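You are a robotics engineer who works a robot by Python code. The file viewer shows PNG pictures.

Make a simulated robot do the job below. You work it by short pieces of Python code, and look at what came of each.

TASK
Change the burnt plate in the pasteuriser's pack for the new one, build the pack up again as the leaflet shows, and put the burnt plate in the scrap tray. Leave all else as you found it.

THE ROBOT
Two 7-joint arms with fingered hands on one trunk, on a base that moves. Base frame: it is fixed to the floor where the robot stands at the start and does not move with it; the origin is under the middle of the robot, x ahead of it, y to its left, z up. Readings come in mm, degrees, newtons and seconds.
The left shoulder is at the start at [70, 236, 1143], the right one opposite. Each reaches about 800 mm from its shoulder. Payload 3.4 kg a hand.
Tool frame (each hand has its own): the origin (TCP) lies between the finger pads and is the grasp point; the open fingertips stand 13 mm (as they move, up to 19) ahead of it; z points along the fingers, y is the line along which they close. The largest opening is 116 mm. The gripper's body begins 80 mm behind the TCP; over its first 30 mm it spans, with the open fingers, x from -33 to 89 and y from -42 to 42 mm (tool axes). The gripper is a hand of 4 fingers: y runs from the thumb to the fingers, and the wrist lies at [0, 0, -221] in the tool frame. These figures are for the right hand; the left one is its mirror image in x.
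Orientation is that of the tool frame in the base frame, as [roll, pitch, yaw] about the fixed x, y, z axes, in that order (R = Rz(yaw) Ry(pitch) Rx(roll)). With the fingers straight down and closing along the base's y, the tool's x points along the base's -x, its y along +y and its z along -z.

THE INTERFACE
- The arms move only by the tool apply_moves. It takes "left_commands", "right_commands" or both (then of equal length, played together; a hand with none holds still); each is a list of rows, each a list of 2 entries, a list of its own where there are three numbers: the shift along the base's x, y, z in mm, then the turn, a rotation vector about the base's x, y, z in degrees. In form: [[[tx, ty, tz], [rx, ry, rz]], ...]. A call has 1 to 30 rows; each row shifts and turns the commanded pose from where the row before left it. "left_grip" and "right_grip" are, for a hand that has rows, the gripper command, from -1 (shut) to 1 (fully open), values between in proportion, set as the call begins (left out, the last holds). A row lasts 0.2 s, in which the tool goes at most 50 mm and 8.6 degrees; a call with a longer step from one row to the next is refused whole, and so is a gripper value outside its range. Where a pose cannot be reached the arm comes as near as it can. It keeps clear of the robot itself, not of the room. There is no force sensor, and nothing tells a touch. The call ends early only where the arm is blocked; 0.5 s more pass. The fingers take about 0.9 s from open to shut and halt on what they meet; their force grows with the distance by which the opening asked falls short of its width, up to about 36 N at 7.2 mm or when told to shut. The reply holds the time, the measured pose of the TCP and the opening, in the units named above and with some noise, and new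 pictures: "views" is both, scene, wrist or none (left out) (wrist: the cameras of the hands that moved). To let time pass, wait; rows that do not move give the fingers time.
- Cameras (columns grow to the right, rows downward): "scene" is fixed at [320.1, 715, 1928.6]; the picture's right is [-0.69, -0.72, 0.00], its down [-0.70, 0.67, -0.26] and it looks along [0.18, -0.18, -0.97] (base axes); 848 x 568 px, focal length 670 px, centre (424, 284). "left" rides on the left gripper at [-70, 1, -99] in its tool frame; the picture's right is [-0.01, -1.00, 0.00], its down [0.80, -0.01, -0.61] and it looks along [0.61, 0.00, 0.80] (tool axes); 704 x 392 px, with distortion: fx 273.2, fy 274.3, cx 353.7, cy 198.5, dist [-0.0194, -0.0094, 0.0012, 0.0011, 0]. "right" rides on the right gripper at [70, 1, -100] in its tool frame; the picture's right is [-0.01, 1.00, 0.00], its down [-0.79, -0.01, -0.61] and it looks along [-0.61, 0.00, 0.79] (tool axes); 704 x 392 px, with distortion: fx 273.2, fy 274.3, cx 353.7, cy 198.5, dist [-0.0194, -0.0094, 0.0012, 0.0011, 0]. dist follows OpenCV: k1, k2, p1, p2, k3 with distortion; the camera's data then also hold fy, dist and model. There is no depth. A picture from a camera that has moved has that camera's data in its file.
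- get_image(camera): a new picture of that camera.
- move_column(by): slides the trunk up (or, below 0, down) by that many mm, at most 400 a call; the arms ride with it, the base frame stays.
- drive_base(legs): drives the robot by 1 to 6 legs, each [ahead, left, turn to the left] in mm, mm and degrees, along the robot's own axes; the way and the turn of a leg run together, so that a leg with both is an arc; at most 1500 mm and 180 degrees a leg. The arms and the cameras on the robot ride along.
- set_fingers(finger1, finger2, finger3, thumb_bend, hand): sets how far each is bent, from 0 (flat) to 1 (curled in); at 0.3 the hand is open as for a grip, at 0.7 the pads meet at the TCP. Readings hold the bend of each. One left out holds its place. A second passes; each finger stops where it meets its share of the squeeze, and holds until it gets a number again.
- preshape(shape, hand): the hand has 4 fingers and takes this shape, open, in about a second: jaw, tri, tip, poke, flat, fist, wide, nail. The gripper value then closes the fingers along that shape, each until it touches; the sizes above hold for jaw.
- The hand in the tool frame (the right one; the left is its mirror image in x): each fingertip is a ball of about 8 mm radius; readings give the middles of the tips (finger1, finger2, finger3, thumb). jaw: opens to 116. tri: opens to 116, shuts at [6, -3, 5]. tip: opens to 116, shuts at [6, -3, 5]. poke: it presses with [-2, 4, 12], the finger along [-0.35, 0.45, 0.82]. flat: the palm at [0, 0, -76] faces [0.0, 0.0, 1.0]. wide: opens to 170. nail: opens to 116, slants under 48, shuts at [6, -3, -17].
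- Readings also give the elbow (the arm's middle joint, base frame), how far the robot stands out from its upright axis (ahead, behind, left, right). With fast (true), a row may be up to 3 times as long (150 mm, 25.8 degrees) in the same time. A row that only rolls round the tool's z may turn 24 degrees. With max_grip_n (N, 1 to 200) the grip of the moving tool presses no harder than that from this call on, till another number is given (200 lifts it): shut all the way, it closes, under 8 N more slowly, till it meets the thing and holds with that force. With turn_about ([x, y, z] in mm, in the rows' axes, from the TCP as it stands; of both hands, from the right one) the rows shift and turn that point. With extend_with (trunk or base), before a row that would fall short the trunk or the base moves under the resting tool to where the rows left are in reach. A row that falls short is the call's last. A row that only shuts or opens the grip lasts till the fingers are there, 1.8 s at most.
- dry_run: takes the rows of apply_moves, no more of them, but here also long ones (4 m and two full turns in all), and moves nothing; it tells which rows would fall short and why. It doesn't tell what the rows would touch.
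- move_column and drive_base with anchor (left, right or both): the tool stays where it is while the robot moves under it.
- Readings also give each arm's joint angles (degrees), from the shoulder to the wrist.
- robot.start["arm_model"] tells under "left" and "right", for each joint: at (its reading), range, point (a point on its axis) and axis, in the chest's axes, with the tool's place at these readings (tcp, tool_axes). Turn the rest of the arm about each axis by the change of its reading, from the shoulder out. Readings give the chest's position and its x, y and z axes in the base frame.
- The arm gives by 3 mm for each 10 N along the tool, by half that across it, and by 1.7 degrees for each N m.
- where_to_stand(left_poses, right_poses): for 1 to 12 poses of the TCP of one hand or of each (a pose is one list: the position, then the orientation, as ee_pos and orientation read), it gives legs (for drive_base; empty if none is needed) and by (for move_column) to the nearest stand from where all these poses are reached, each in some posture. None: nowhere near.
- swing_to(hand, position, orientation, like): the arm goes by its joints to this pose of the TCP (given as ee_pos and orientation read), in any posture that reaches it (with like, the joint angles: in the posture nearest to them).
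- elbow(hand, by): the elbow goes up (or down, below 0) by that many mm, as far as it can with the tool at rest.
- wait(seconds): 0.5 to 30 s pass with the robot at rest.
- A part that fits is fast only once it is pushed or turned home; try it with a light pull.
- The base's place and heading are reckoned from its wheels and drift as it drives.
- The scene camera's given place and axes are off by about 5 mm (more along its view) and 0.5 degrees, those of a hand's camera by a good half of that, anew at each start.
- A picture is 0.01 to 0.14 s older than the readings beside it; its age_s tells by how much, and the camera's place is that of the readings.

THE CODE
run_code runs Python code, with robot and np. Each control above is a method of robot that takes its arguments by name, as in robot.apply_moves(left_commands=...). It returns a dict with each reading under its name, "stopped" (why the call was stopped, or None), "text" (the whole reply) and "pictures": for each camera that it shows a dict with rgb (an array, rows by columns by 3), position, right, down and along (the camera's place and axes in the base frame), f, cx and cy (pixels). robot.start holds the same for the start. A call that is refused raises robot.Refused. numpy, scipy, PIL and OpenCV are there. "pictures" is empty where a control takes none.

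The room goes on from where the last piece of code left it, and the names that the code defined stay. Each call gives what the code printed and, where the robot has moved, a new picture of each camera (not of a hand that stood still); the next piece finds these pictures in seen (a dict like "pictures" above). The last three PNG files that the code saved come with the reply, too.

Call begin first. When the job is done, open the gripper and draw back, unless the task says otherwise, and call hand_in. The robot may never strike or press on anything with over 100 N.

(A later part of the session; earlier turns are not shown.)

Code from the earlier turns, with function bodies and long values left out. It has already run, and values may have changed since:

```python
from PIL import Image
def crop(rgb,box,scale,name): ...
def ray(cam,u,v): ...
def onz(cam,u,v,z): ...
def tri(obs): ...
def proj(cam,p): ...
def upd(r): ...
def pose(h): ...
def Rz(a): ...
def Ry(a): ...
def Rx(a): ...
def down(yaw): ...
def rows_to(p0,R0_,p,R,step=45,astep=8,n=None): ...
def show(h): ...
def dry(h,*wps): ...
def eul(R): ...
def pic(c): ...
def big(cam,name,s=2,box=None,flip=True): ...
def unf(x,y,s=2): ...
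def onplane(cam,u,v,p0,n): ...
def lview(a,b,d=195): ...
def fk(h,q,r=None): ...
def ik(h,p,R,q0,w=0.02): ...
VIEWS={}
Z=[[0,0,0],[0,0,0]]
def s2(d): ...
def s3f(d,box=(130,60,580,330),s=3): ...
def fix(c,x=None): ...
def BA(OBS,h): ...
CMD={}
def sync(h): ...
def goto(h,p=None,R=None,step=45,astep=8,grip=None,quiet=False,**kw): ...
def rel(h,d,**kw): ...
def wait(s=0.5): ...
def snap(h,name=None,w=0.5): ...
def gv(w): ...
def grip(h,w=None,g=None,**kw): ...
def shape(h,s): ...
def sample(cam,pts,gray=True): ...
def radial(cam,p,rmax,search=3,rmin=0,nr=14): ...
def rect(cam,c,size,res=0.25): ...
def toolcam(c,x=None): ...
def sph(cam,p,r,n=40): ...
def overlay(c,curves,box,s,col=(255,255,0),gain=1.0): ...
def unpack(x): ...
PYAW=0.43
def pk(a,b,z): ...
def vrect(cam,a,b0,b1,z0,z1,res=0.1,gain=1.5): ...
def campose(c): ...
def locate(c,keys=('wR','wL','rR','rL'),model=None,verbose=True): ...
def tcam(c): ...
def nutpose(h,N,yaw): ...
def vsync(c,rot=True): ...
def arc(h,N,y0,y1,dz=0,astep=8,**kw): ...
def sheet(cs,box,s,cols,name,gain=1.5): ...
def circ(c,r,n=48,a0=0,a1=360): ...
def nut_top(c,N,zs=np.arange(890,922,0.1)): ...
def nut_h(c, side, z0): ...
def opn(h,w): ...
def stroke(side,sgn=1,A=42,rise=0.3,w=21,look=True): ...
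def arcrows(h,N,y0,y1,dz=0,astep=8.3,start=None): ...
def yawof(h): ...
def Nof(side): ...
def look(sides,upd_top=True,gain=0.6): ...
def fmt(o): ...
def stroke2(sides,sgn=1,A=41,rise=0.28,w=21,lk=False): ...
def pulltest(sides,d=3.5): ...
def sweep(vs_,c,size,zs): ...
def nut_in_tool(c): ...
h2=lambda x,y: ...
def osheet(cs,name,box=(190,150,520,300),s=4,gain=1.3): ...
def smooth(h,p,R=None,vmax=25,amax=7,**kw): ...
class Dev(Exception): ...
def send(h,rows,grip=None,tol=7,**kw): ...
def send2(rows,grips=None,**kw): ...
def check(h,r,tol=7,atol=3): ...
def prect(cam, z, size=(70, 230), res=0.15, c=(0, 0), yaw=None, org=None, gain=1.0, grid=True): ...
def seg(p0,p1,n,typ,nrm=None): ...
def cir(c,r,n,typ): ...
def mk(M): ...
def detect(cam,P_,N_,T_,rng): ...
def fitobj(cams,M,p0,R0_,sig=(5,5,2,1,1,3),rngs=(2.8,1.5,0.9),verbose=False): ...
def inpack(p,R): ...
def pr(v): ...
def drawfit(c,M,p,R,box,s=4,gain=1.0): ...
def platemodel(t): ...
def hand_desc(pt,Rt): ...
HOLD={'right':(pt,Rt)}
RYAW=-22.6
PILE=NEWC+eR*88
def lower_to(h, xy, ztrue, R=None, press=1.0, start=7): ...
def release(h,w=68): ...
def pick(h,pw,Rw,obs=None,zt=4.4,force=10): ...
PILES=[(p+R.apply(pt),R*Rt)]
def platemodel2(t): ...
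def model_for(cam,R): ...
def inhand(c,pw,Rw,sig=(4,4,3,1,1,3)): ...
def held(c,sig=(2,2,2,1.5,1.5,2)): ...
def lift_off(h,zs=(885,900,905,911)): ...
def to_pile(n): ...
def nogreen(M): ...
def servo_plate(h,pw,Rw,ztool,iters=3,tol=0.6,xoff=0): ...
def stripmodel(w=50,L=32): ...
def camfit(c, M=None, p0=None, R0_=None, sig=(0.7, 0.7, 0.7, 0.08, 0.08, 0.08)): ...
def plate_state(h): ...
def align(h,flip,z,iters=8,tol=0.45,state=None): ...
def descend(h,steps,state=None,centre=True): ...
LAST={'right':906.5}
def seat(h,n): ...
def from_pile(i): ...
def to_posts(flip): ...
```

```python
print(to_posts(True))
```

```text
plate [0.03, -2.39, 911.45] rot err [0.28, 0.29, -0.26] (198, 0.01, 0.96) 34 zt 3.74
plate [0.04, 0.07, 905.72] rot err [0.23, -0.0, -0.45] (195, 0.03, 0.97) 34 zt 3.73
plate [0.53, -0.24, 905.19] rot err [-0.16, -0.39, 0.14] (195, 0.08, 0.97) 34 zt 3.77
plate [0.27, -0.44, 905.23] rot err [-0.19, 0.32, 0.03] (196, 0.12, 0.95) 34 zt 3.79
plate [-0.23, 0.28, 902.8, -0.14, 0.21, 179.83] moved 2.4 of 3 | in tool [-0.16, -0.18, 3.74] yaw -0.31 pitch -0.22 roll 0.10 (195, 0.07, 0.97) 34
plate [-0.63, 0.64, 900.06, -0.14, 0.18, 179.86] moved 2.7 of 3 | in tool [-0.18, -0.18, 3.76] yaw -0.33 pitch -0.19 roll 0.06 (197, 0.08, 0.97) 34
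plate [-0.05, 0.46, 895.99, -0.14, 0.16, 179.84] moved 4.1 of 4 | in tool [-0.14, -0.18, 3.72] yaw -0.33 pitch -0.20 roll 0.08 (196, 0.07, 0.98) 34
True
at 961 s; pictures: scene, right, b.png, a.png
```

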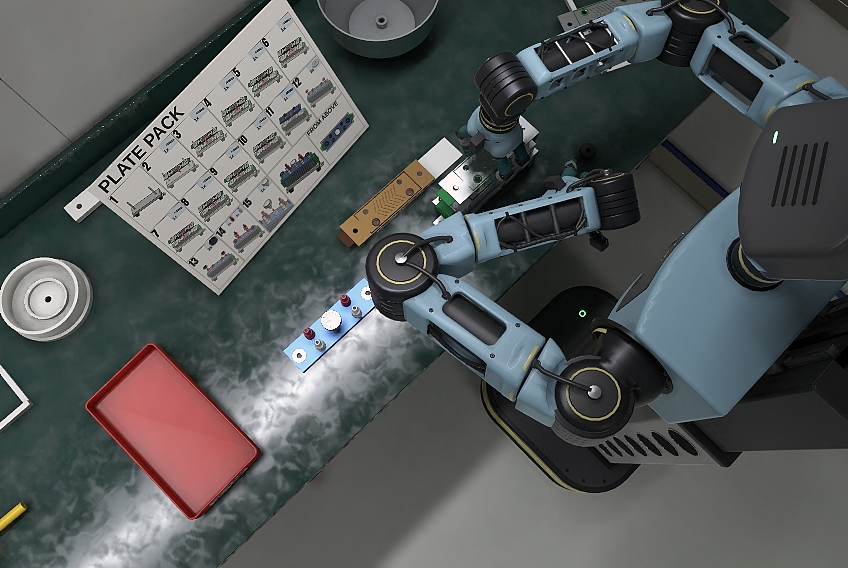

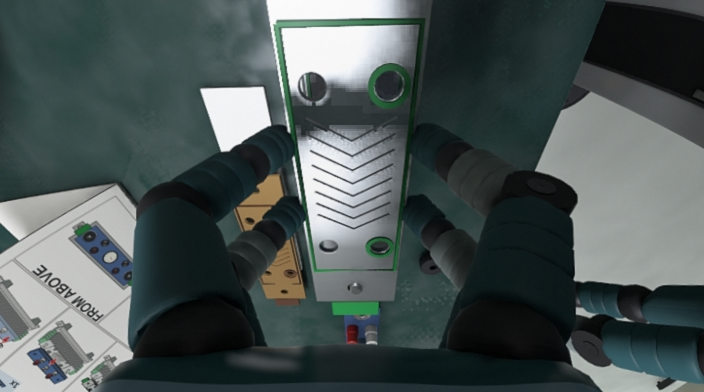

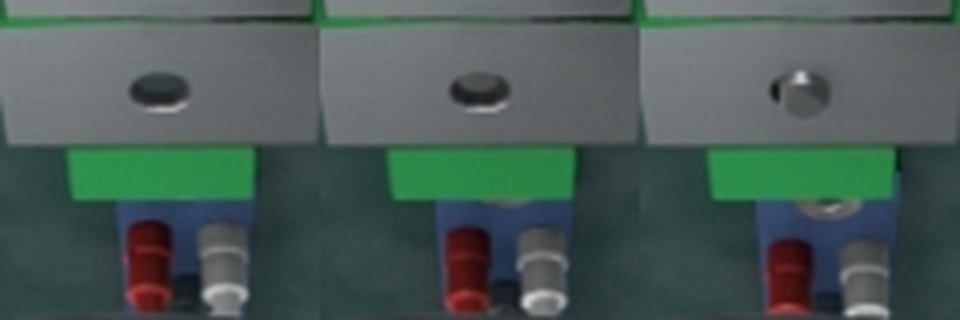

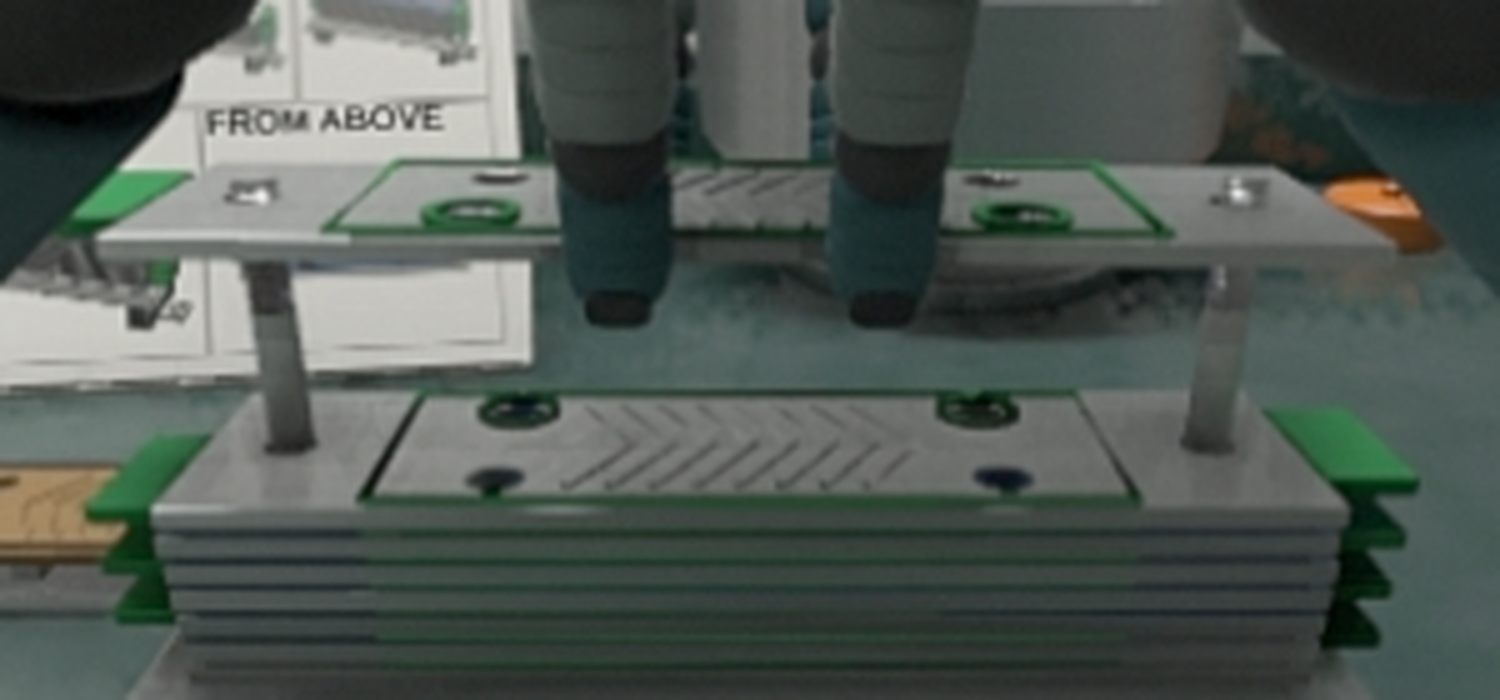

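```python
seat('right',8)
osheet([snap('left')],'c.png',box=(200,140,500,280),s=5)
from_pile(0)
print(to_posts(False))
```

```text
plate [0.41, 0.83, 884.75, -0.07, 0.14, 179.92] moved 11.2 of 11.329374950095863 | in tool [-0.13, -0.19, 3.7] yaw -0.35 pitch -0.21 roll 0.07 (196, 0.07, 0.98) 32
plate [-0.05, 0.94, 880.67, 0.3, 0.28, 179.86] moved 4.1 of 11.329374950095863 | in tool [-0.08, -0.22, 2.14] yaw -0.34 pitch -0.70 roll -0.04 (199, 0.14, 0.97) 32
BLOCKED?
Traceback (most recent call last):
  File "code80", line 2, in <module>
    seat('right',8)
    ~~~~^^^^^^^^^^^
  File "code75", line 5, in seat
    if not ok: raise Dev('blocked')
               ^^^^^^^^^^^^^^^^^^^^
Dev: blocked
at 965 s; pictures: scene, right
```

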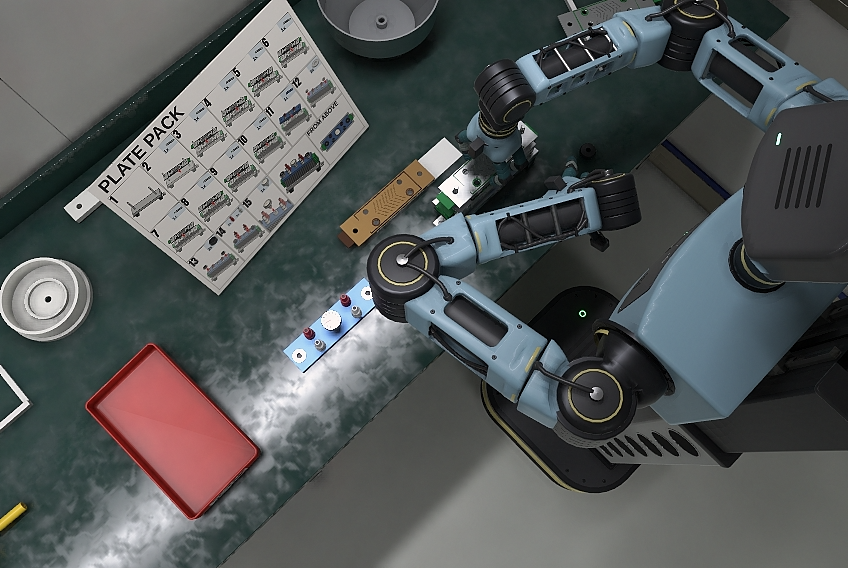

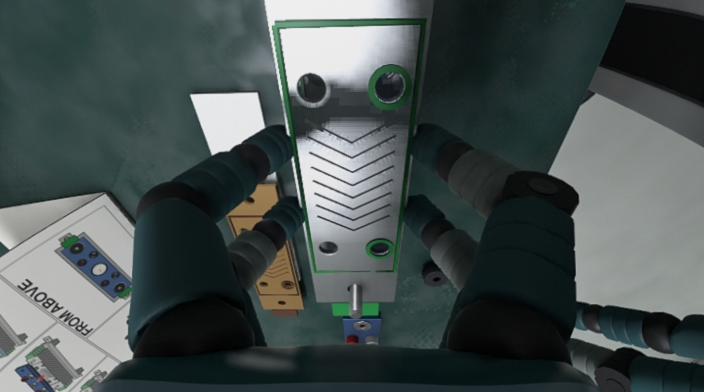

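```python
o0=snap('left',w=0)
rel('right',[0,0,9],step=2.5,quiet=True)
pw,Rw,c,q,n=plate_state('right');print(pr(inpack(pw,Rw)),hand_desc(*HOLD['right']))
ok,c=align('right',True,884,iters=6,tol=0.35);print(ok)
osheet([o0,snap('left',w=0)],'a.png',box=(200,180,500,290),s=5)
```

```text
[-0.36, 0.78, 881.9, 0.18, 0.0, 179.9] in tool [-0.17, -0.34, 3.47] yaw -0.36 pitch -0.51 roll -0.06
plate [-0.38, 0.8, 881.79] rot err [0.17, -0.01, 0.09] (198, 0.02, 0.99) 32 zt 3.47
plate [0.06, -0.34, 884.39] rot err [0.13, 0.02, 0.1] (198, 0.03, 0.99) 32 zt 3.5
True
at 968 s; pictures: scene, right, a.png
```

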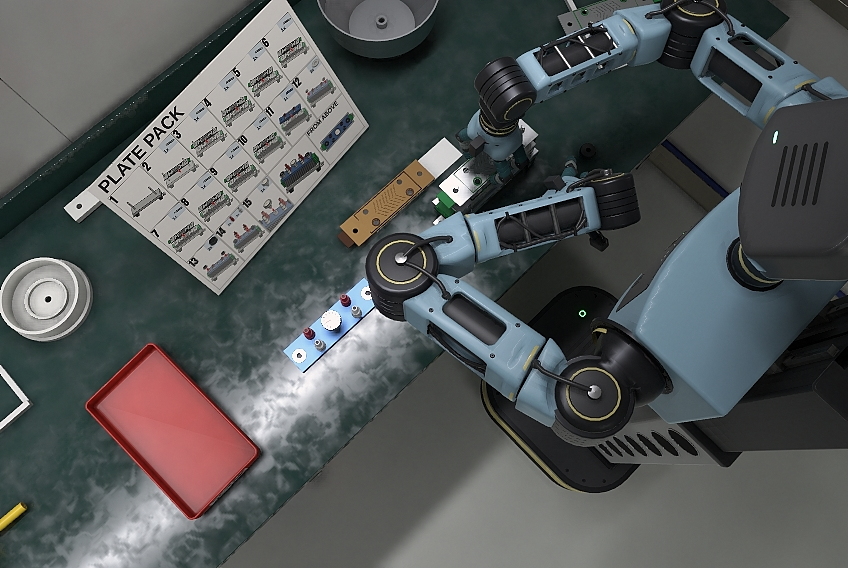

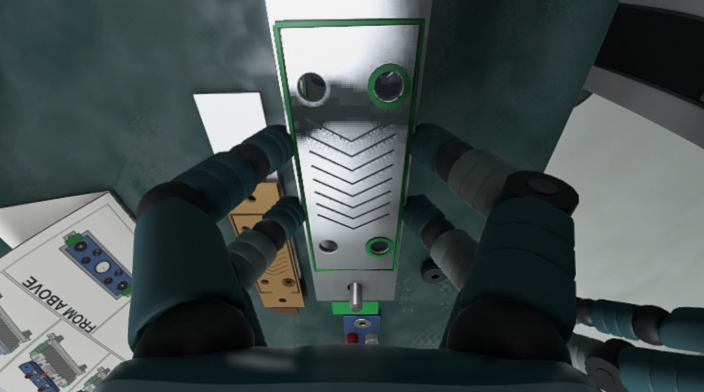

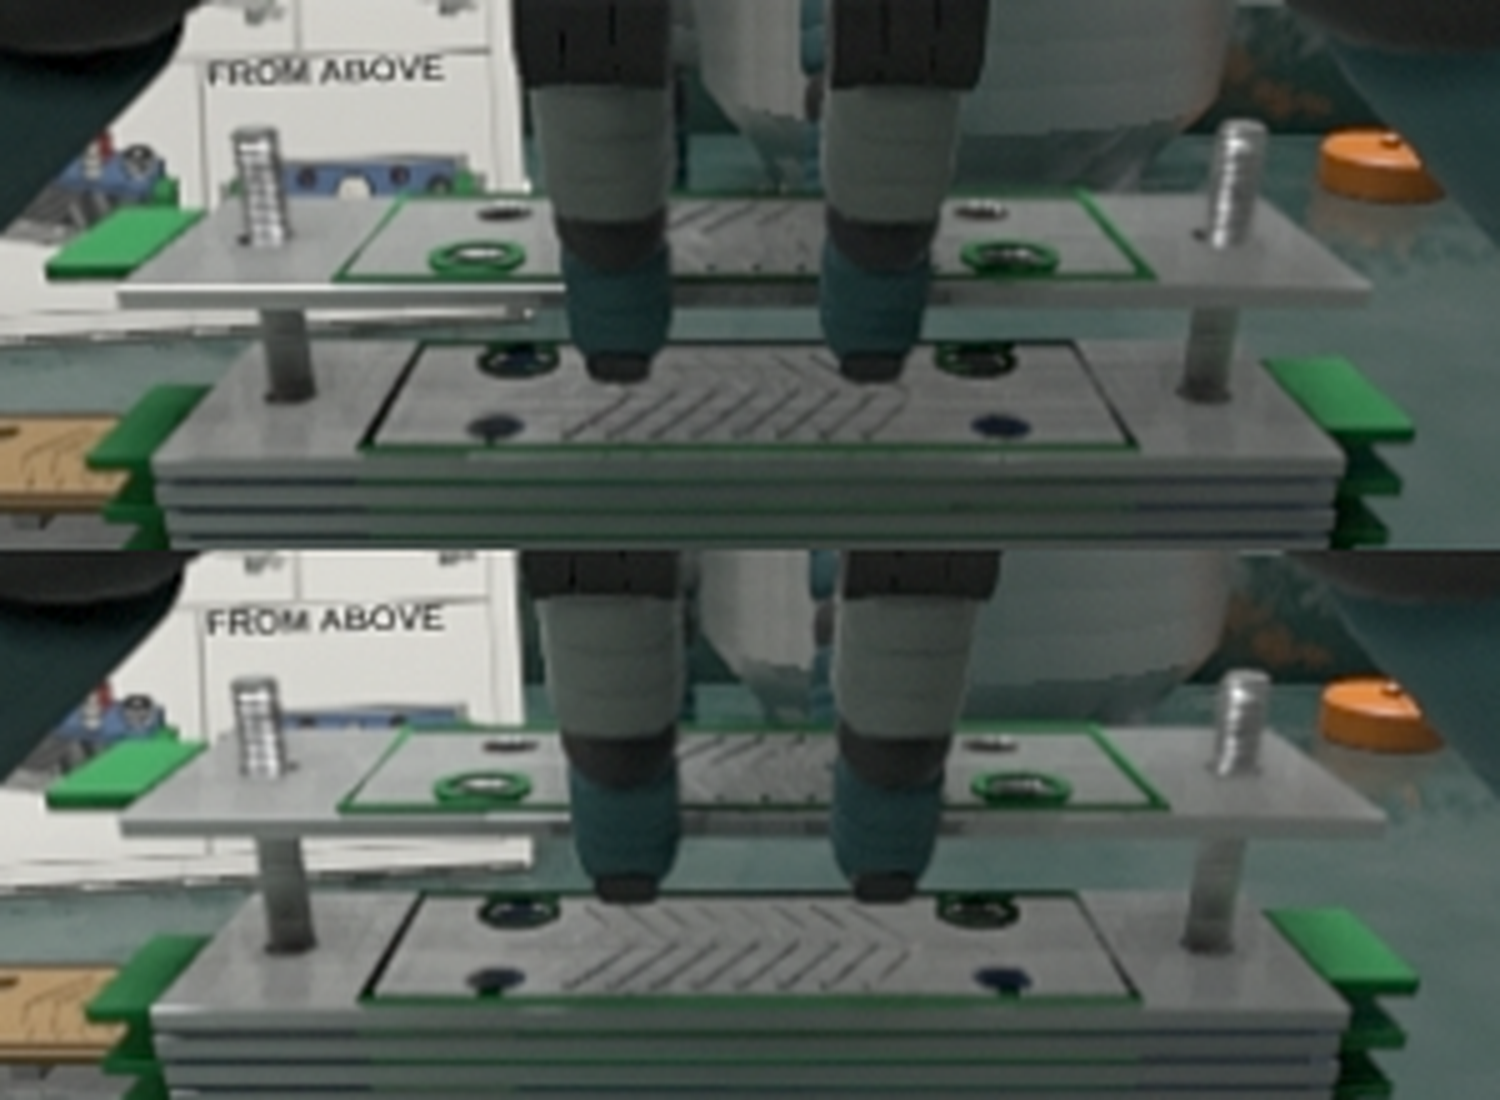

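```python
LAST['right']=884.4
ok,cs=descend('right',[3,3,3]);print(ok)
if ok:
    seat('right',8)
    osheet([snap('left')],'c.png',box=(200,140,500,280),s=5)
```

```text
plate [0.28, 0.51, 881.86, 0.13, 0.0, 179.89] moved 2.5 of 3 | in tool [-0.18, -0.33, 3.47] yaw -0.40 pitch -0.49 roll -0.07 (199, 0.02, 0.98) 32
plate [0.18, 0.28, 879.43, -1.27, 0.12, 179.89] moved 2.4 of 3 | in tool [-0.19, -0.3, 3.39] yaw -0.38 pitch 0.74 roll 0.05 (195, 0.02, 0.97) 32
plate [0.51, 0.51, 874.01, -0.34, 0.21, 179.97] moved 5.4 of 3 | in tool [-0.14, -0.17, 3.54] yaw -0.35 pitch -0.07 roll 0.15 (198, 0.15, 0.97) 32
True
plate [0.07, 0.05, 870.74, -0.11, 0.18, 179.74] moved 3.3 of 4.004957960660325 | in tool [-0.17, -0.22, 3.58] yaw -0.26 pitch -0.22 roll 0.05 (198, 0.05, 0.98) 31
plate [0.04, -0.25, 866.83, -0.14, 0.18, 179.84] moved 3.9 of 4.004957960660325 | in tool [-0.17, -0.21, 3.58] yaw -0.28 pitch -0.20 roll 0.11 (197, 0.04, 0.98) 31
plate [0.57, 0.16, 862.35, -0.18, 0.16, 179.9] moved 4.5 of 4.004957960660325 | in tool [-0.15, -0.21, 3.57] yaw -0.31 pitch -0.16 roll 0.09 (198, 0.11, 0.99) 31
down [-0.58, -0.34, 858.13, -0.03, 0.21, 179.77] in tool [-0.17, -0.12, 3.58] yaw -0.23 pitch -0.25 roll 0.11 (202, 0.01, 0.99) 30
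free [-0.63, -0.31, 857.56, 0.22, 0.08, 179.8] in tool [-0.21, 0.09, 4.08] yaw -0.26 pitch -0.51 roll -0.07 (202, 0.14, 0.99) 28 nominal 857.5
at 983 s; pictures: scene, right, c.png
```

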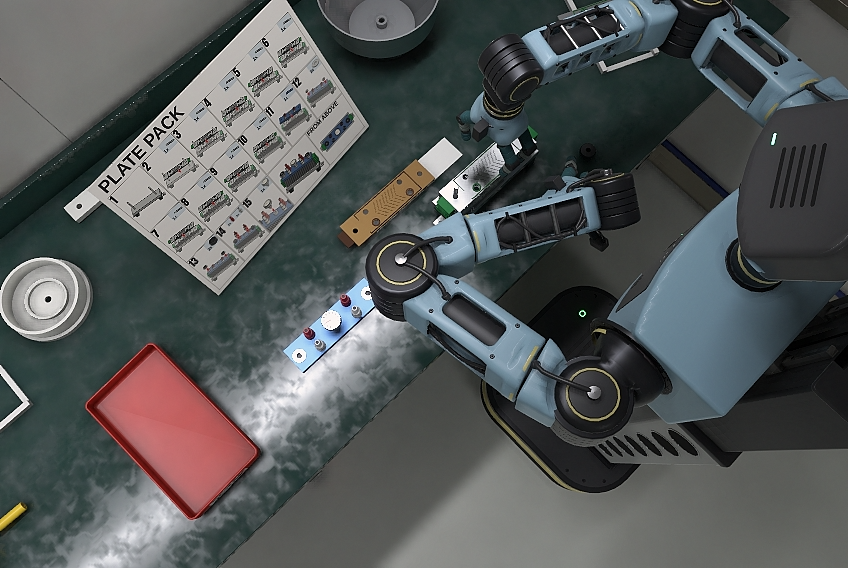

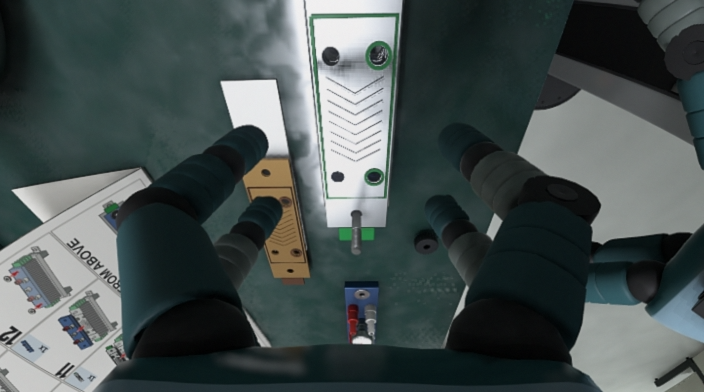

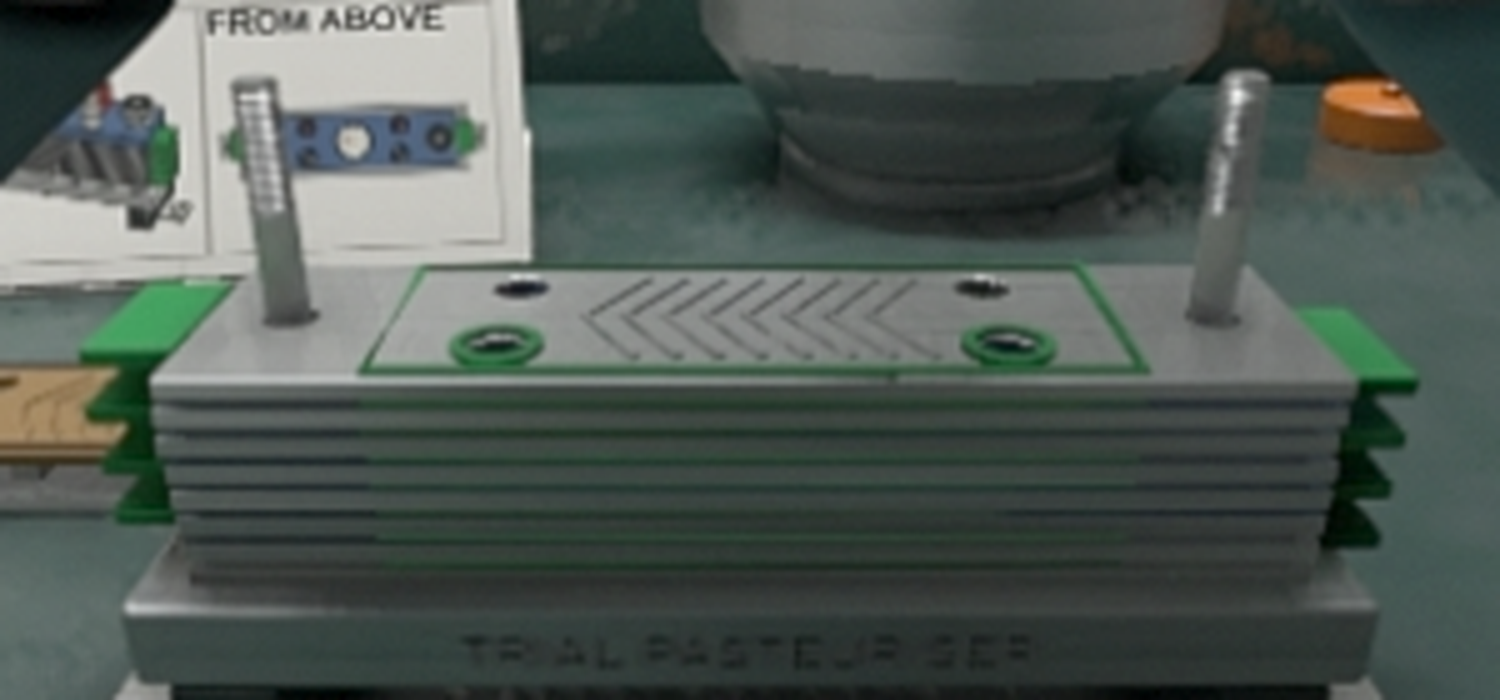

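```python
from_pile(0)
print(to_posts(False))
```

```text
in tool [-1.43, 3.66, 47.16] yaw -0.06 pitch -0.33 roll -0.02 (202, 0.08, 1.0) move [ -2.8   2.9 -31.1] 0.06 world [ 689.  -124.6  794.2]
in tool [0.51, -0.42, 15.97] yaw -0.06 pitch -0.32 roll -0.05 (199, 0.13, 0.97) move [ 0.2 -0.6  0. ] 0.06 world [ 688.4 -125.5  795. ]
in tool [-0.51, 0.64, 15.81] yaw -0.06 pitch -0.25 roll -0.00 (198, 0.05, 0.96) move [ -0.4   0.8 -11.4] 0.06 world [ 689.2 -123.5  793.4]
in tool [0.7, -0.05, 4.02] yaw -0.05 pitch -0.38 roll -0.12 (197, 0.14, 0.98) move [-0.2 -0.7  0.4] 0.05 world [ 688.1 -124.   794.5]
in tool [-0.39, 0.3, 4.83] yaw -0.07 pitch -0.40 roll -0.13 (196, 0.02, 0.98) move [-0.1  0.5 -0.4] 0.07 world [ 689.5 -125.1  795.4]
gripped in tool [-0.29, 0.02, 4.68] yaw -0.07 pitch -0.43 roll -0.12 (196, 0.03, 0.97) 47.5
lifted  in tool [-0.29, 0.01, 4.71] yaw -0.06 pitch -0.44 roll -0.12 (196, 0.01, 0.96) 47.5
plate [-0.68, -1.86, 911.59] rot err [0.22, 0.47, -0.14] (198, 0.11, 0.96) 34 zt 4.62
plate [0.51, -0.78, 905.02] rot err [0.49, 0.09, -0.12] (199, 0.14, 0.97) 34 zt 4.58
plate [-0.51, 0.11, 905.23] rot err [-0.13, 0.05, -0.16] (198, 0.13, 0.94) 34 zt 4.59
plate [-0.0, 0.02, 905.98] rot err [-0.12, 0.14, -0.17] (198, 0.13, 0.95) 34 zt 4.6
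plate [0.68, -0.15, 902.46, 0.31, 0.02, 0.17] moved 3.5 of 3 | in tool [-0.41, -0.02, 4.63] yaw -0.07 pitch -0.46 roll 0.47 (200, 0.13, 0.96) 34
plate [0.35, -0.22, 899.34, 0.12, 0.19, 0.04] moved 3.1 of 3 | in tool [-0.41, -0.0, 4.63] yaw -0.02 pitch -0.51 roll 0.33 (200, 0.12, 0.97) 34
plate [0.68, 0.57, 895.35, 0.08, 0.23, -0.03] moved 4.0 of 4 | in tool [-0.39, 0.05, 4.59] yaw 0.03 pitch -0.55 roll 0.38 (200, 0.14, 0.98) 34
True
at 1017 s; pictures: scene, right, b.png, a.png
```

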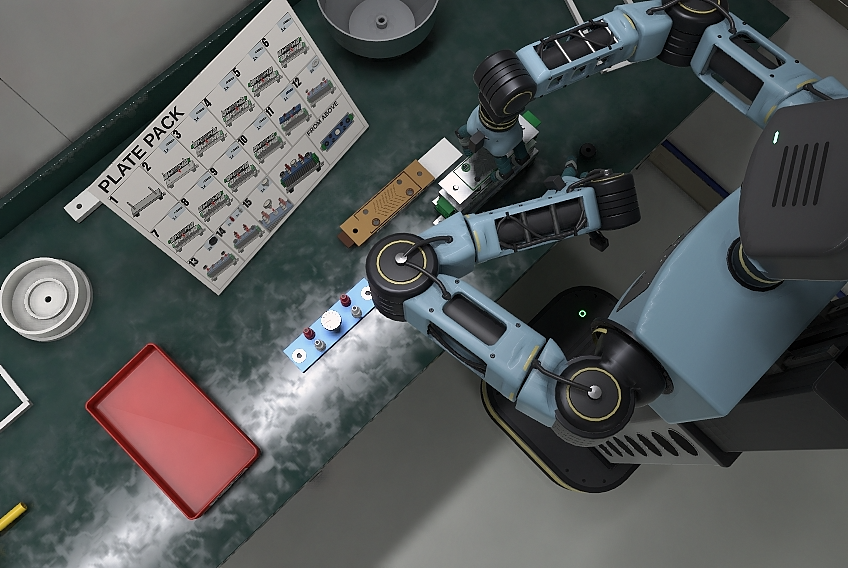

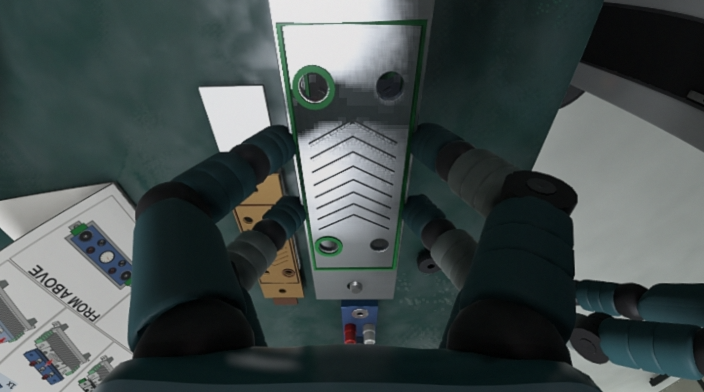

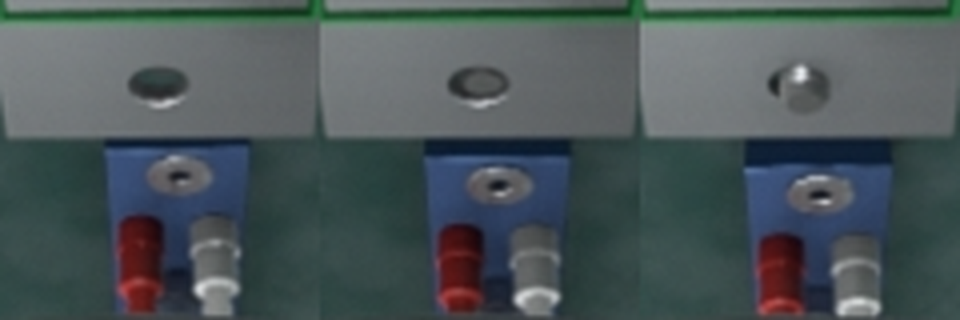

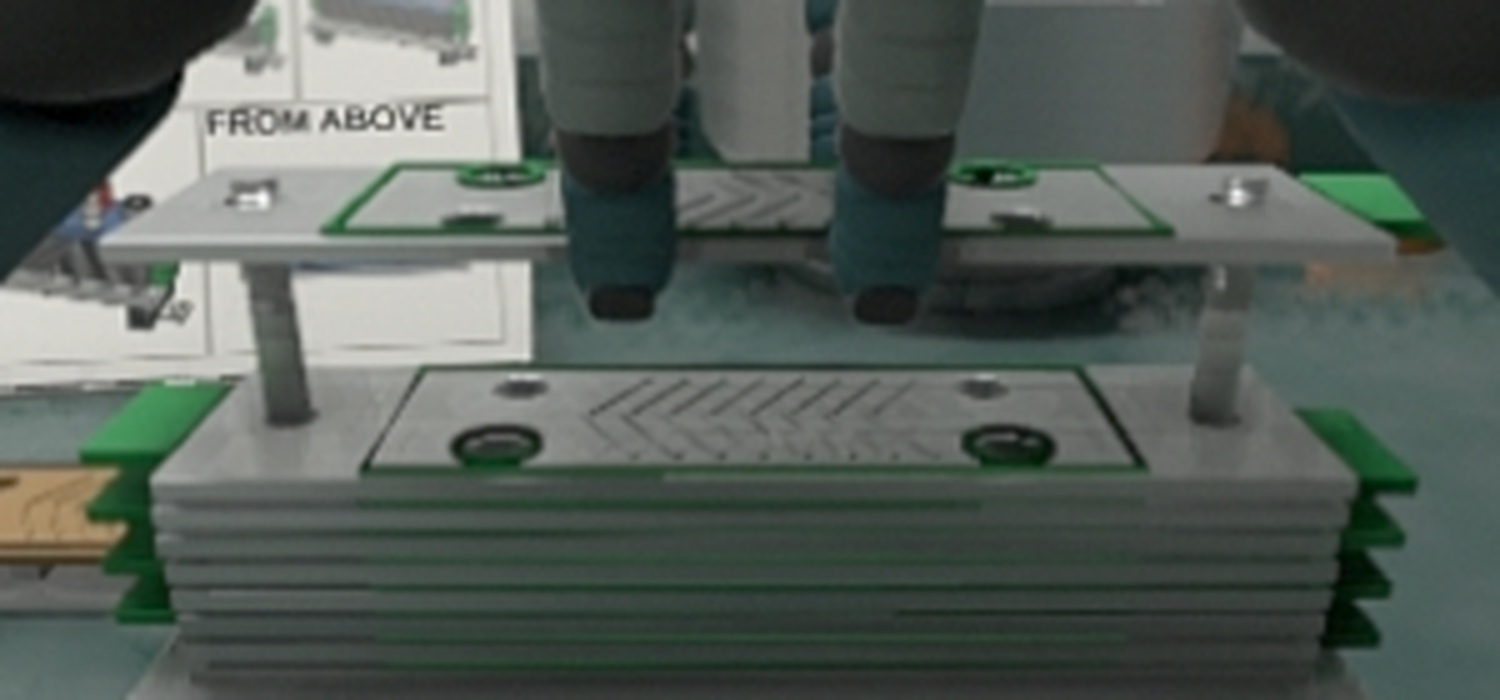

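```python
ok,c=align('right',False,884,iters=7,tol=0.35);print(ok)
p,R=c['true'];LAST['right']=(p+R.apply(c['held'][0]))[2]
ok,cs=descend('right',[3,3,3]);print(ok)
if ok:
    seat('right',9)
    osheet([snap('left','stack9')],'c.png',box=(200,140,500,280),s=5)
```

```text
plate [0.69, 0.55, 895.35] rot err [-0.07, -0.25, 0.01] (200, 0.08, 0.97) 34 zt 4.58
plate [0.55, -1.12, 884.17] rot err [-0.08, -0.23, -0.07] (198, 0.02, 0.98) 32 zt 4.61
plate [-0.15, -0.45, 884.49] rot err [-0.25, -0.19, -0.23] (197, 0.05, 0.96) 33 zt 4.62
plate [0.07, 0.46, 883.38] rot err [-0.22, -0.3, 0.28] (198, 0.07, 0.97) 33 zt 4.68
plate [-0.37, 0.37, 884.83] rot err [0.1, 0.04, 0.32] (199, 0.13, 0.98) 32 zt 4.65
plate [0.52, -0.21, 882.92] rot err [-0.02, -0.07, -0.22] (197, 0.11, 0.97) 32 zt 4.69
plate [0.15, -0.22, 883.2] rot err [0.01, -0.05, -0.23] (199, 0.12, 0.97) 32 zt 4.63
False
plate [-0.24, -0.27, 881.59, 0.17, -0.08, -0.17] moved 1.6 of 3 | in tool [-0.43, -0.02, 4.68] yaw -0.09 pitch -0.37 roll 0.32 (199, 0.02, 0.97) 32
plate [0.04, -0.23, 878.27, -0.06, -0.04, -0.05] moved 3.3 of 3 | in tool [-0.4, -0.13, 4.58] yaw -0.21 pitch -0.58 roll 0.16 (199, 0.11, 0.97) 32
plate [-0.84, -0.25, 875.23, -0.09, -0.03, -0.08] moved 3.0 of 3 | in tool [-0.4, -0.14, 4.58] yaw -0.22 pitch -0.58 roll 0.18 (200, 0.14, 0.97) 32
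True
plate [-0.37, -0.27, 872.56, -0.05, 0.04, -0.01] moved 2.7 of 2.7755645760471452 | in tool [-0.43, -0.13, 4.63] yaw -0.21 pitch -0.56 roll 0.15 (198, 0.03, 0.97) 32
plate [-0.95, -0.17, 870.09, -0.15, -0.01, -0.13] moved 2.5 of 2.7755645760471452 | in tool [-0.41, -0.14, 4.59] yaw -0.21 pitch -0.59 roll 0.19 (199, 0.12, 0.97) 31
plate [-0.19, -0.26, 867.0, 0.02, -0.01, -0.07] moved 3.1 of 2.7755645760471452 | in tool [-0.42, -0.14, 4.61] yaw -0.21 pitch -0.57 roll 0.18 (197, 0.04, 0.95) 31
down [0.62, 0.56, 862.63, -0.13, 0.15, -0.01] in tool [-0.39, -0.08, 4.57] yaw -0.28 pitch -0.63 roll 0.13 (196, 0.12, 0.97) 31
free [0.63, 0.66, 862.28, -0.11, 0.13, -0.05] in tool [-0.34, 0.23, 4.75] yaw -0.26 pitch -0.63 roll 0.11 (196, 0.03, 0.99) 29 nominal 862.4
at 1040 s; pictures: scene, right, c.png
```

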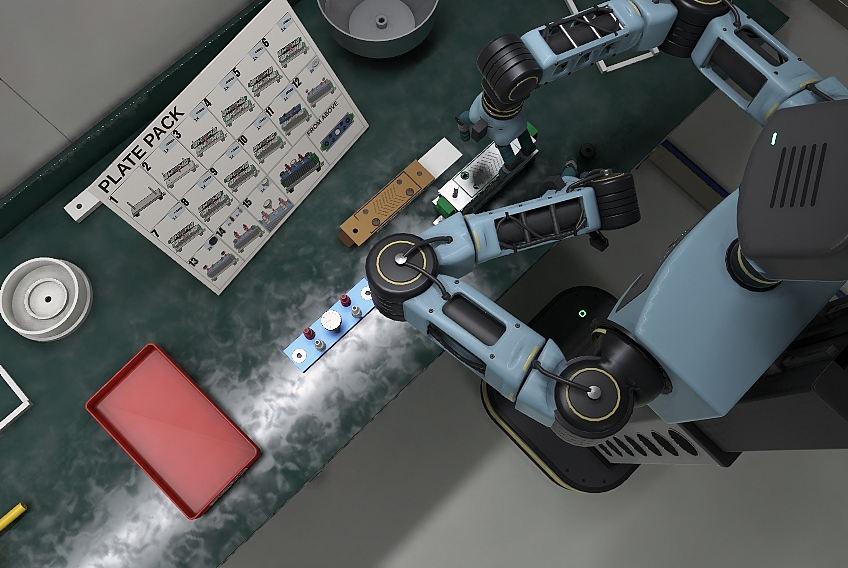

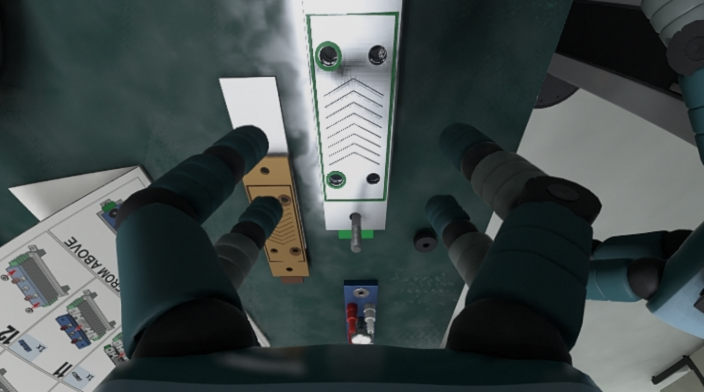

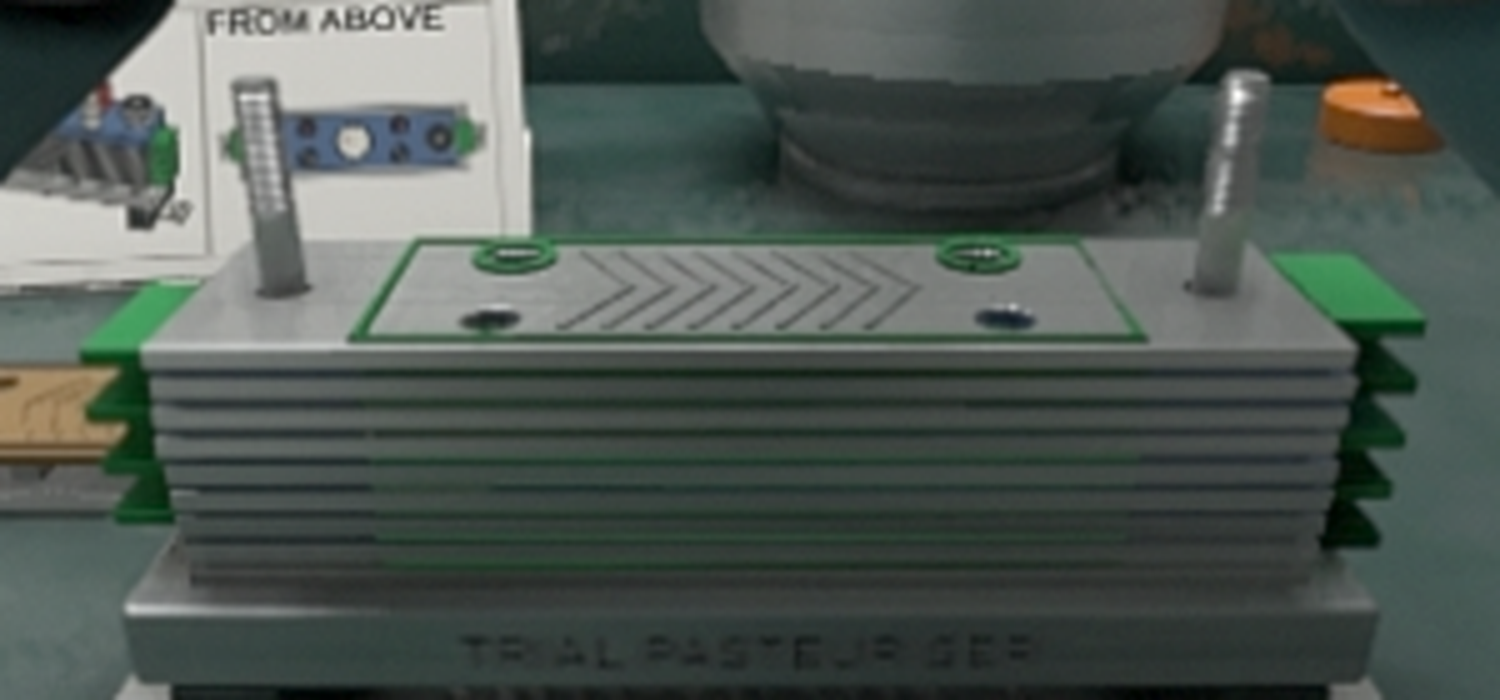

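```python
goto('right',[560,120,960],down(45),quiet=True)
goto('left',[440,400,950],down(180),quiet=True);shape('left','jaw')
goto('left',[540,600,950],down(135),quiet=True)
CV=np.array([591,683.])
goto('left',[591,683+80-45,880],down(90),quiet=True);snap('left','wL1')
goto('left',[591,683-80-45,880],down(90),quiet=True);snap('left','wR1')
goto('left',[591,683+80+10,872],down(90),quiet=True);snap('left','wL2')
ims=[prect(fix(VIEWS[k]),793.6,size=(64,64),res=0.125,c=(0,b),org=CV,yaw=0.6) for k,b in (('wL1',80),('wR1',-80),('wL2',80))]
Image.fromarray(np.hstack(ims)).save('a.png')
```

```text
at 1054 s; pictures: scene, right, left, a.png
```

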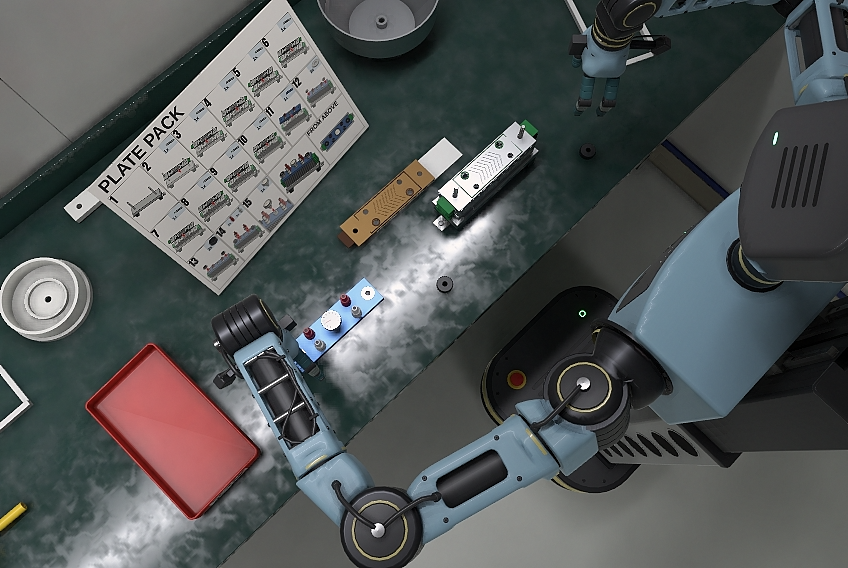

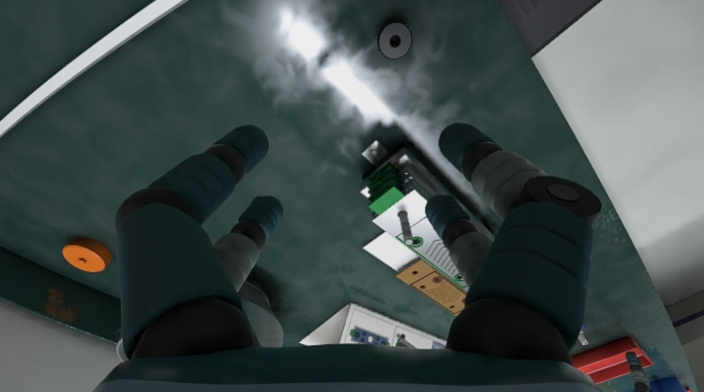

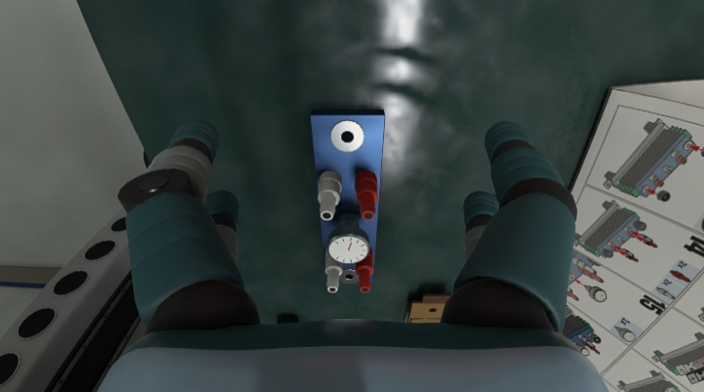

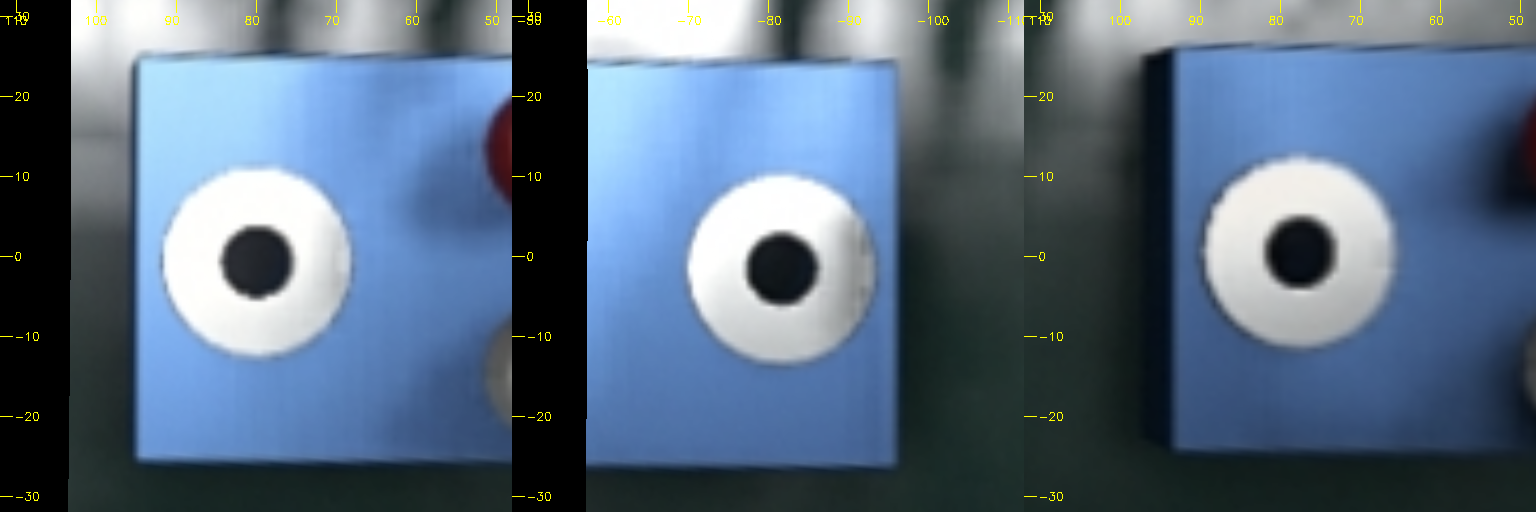

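```python
gs=[]
for k in ['a2','a3','a4','a6','r1','r3','r4']:
    c=VIEWS[k];locate(c,verbose=False);cf=tcam(c);b,sc=radial(cf,pk(0,0,914),17,search=3);gs.append((cf,*proj(cf,b)))
g,e=tri(gs);print('gauge',inpack(g,Rz(0))[:3],e)
def covmodel(t):
    gz,gr,hw,nr,nz=t;M=[]
    for a in (14,-14):
        for b in (42,-42): M+=cir((a,b,nz),nr,16,'up')
    M+=cir((0,0,gz),gr,30,'dn')
    for s in (1,-1): M+=seg((hw*s,28,0),(hw*s,66,0),14,'any',(s,0,0))
    M+=cir((-0.6,-80.4,1.6),4.55,12,'up')
    return mk(M)
CM=covmodel([g[2]-874.3,15,25.6,2.75,44])
ims=[]
for k,z in (('cov_grip',874.3),('cov_up',920.2)):
    c=VIEWS[k];p,R,n,x=camfit(c);print(k,'tcp',p,n,x)
    pp,RR,q=fitobj(c['cam'],CM,pk(0,0,z),Rz(PYAW),sig=(3,3,2,0.5,0.5,1));print(pr(inpack(pp,RR)),q);ims.append(drawfit(c['cam'],CM,pp,RR,(260,0,450,330),4))
Image.fromarray(np.hstack(ims)).save('a.png')
```

```text
gauge [ -0.1   0.2 911.1] [0.3 0.2 0.6 0.2 0.2 0.2 0.3]
cov_grip tcp [599.8 304.5 877.8] 34 [ 0.  -0.8  0.2 -0.  -0.  -0. ]
[0.16, 0.78, 875.46, -0.06, -0.05, -0.02] (84, 0.32, 0.68)
cov_up tcp [599.9 303.9 923. ] 34 [ 0.4  0.2  0.3  0.  -0.  -0. ]
[0.24, -0.19, 920.2, 0.31, -0.34, 0.12] (85, 0.24, 0.71)
at 1054 s; pictures: a.png
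```

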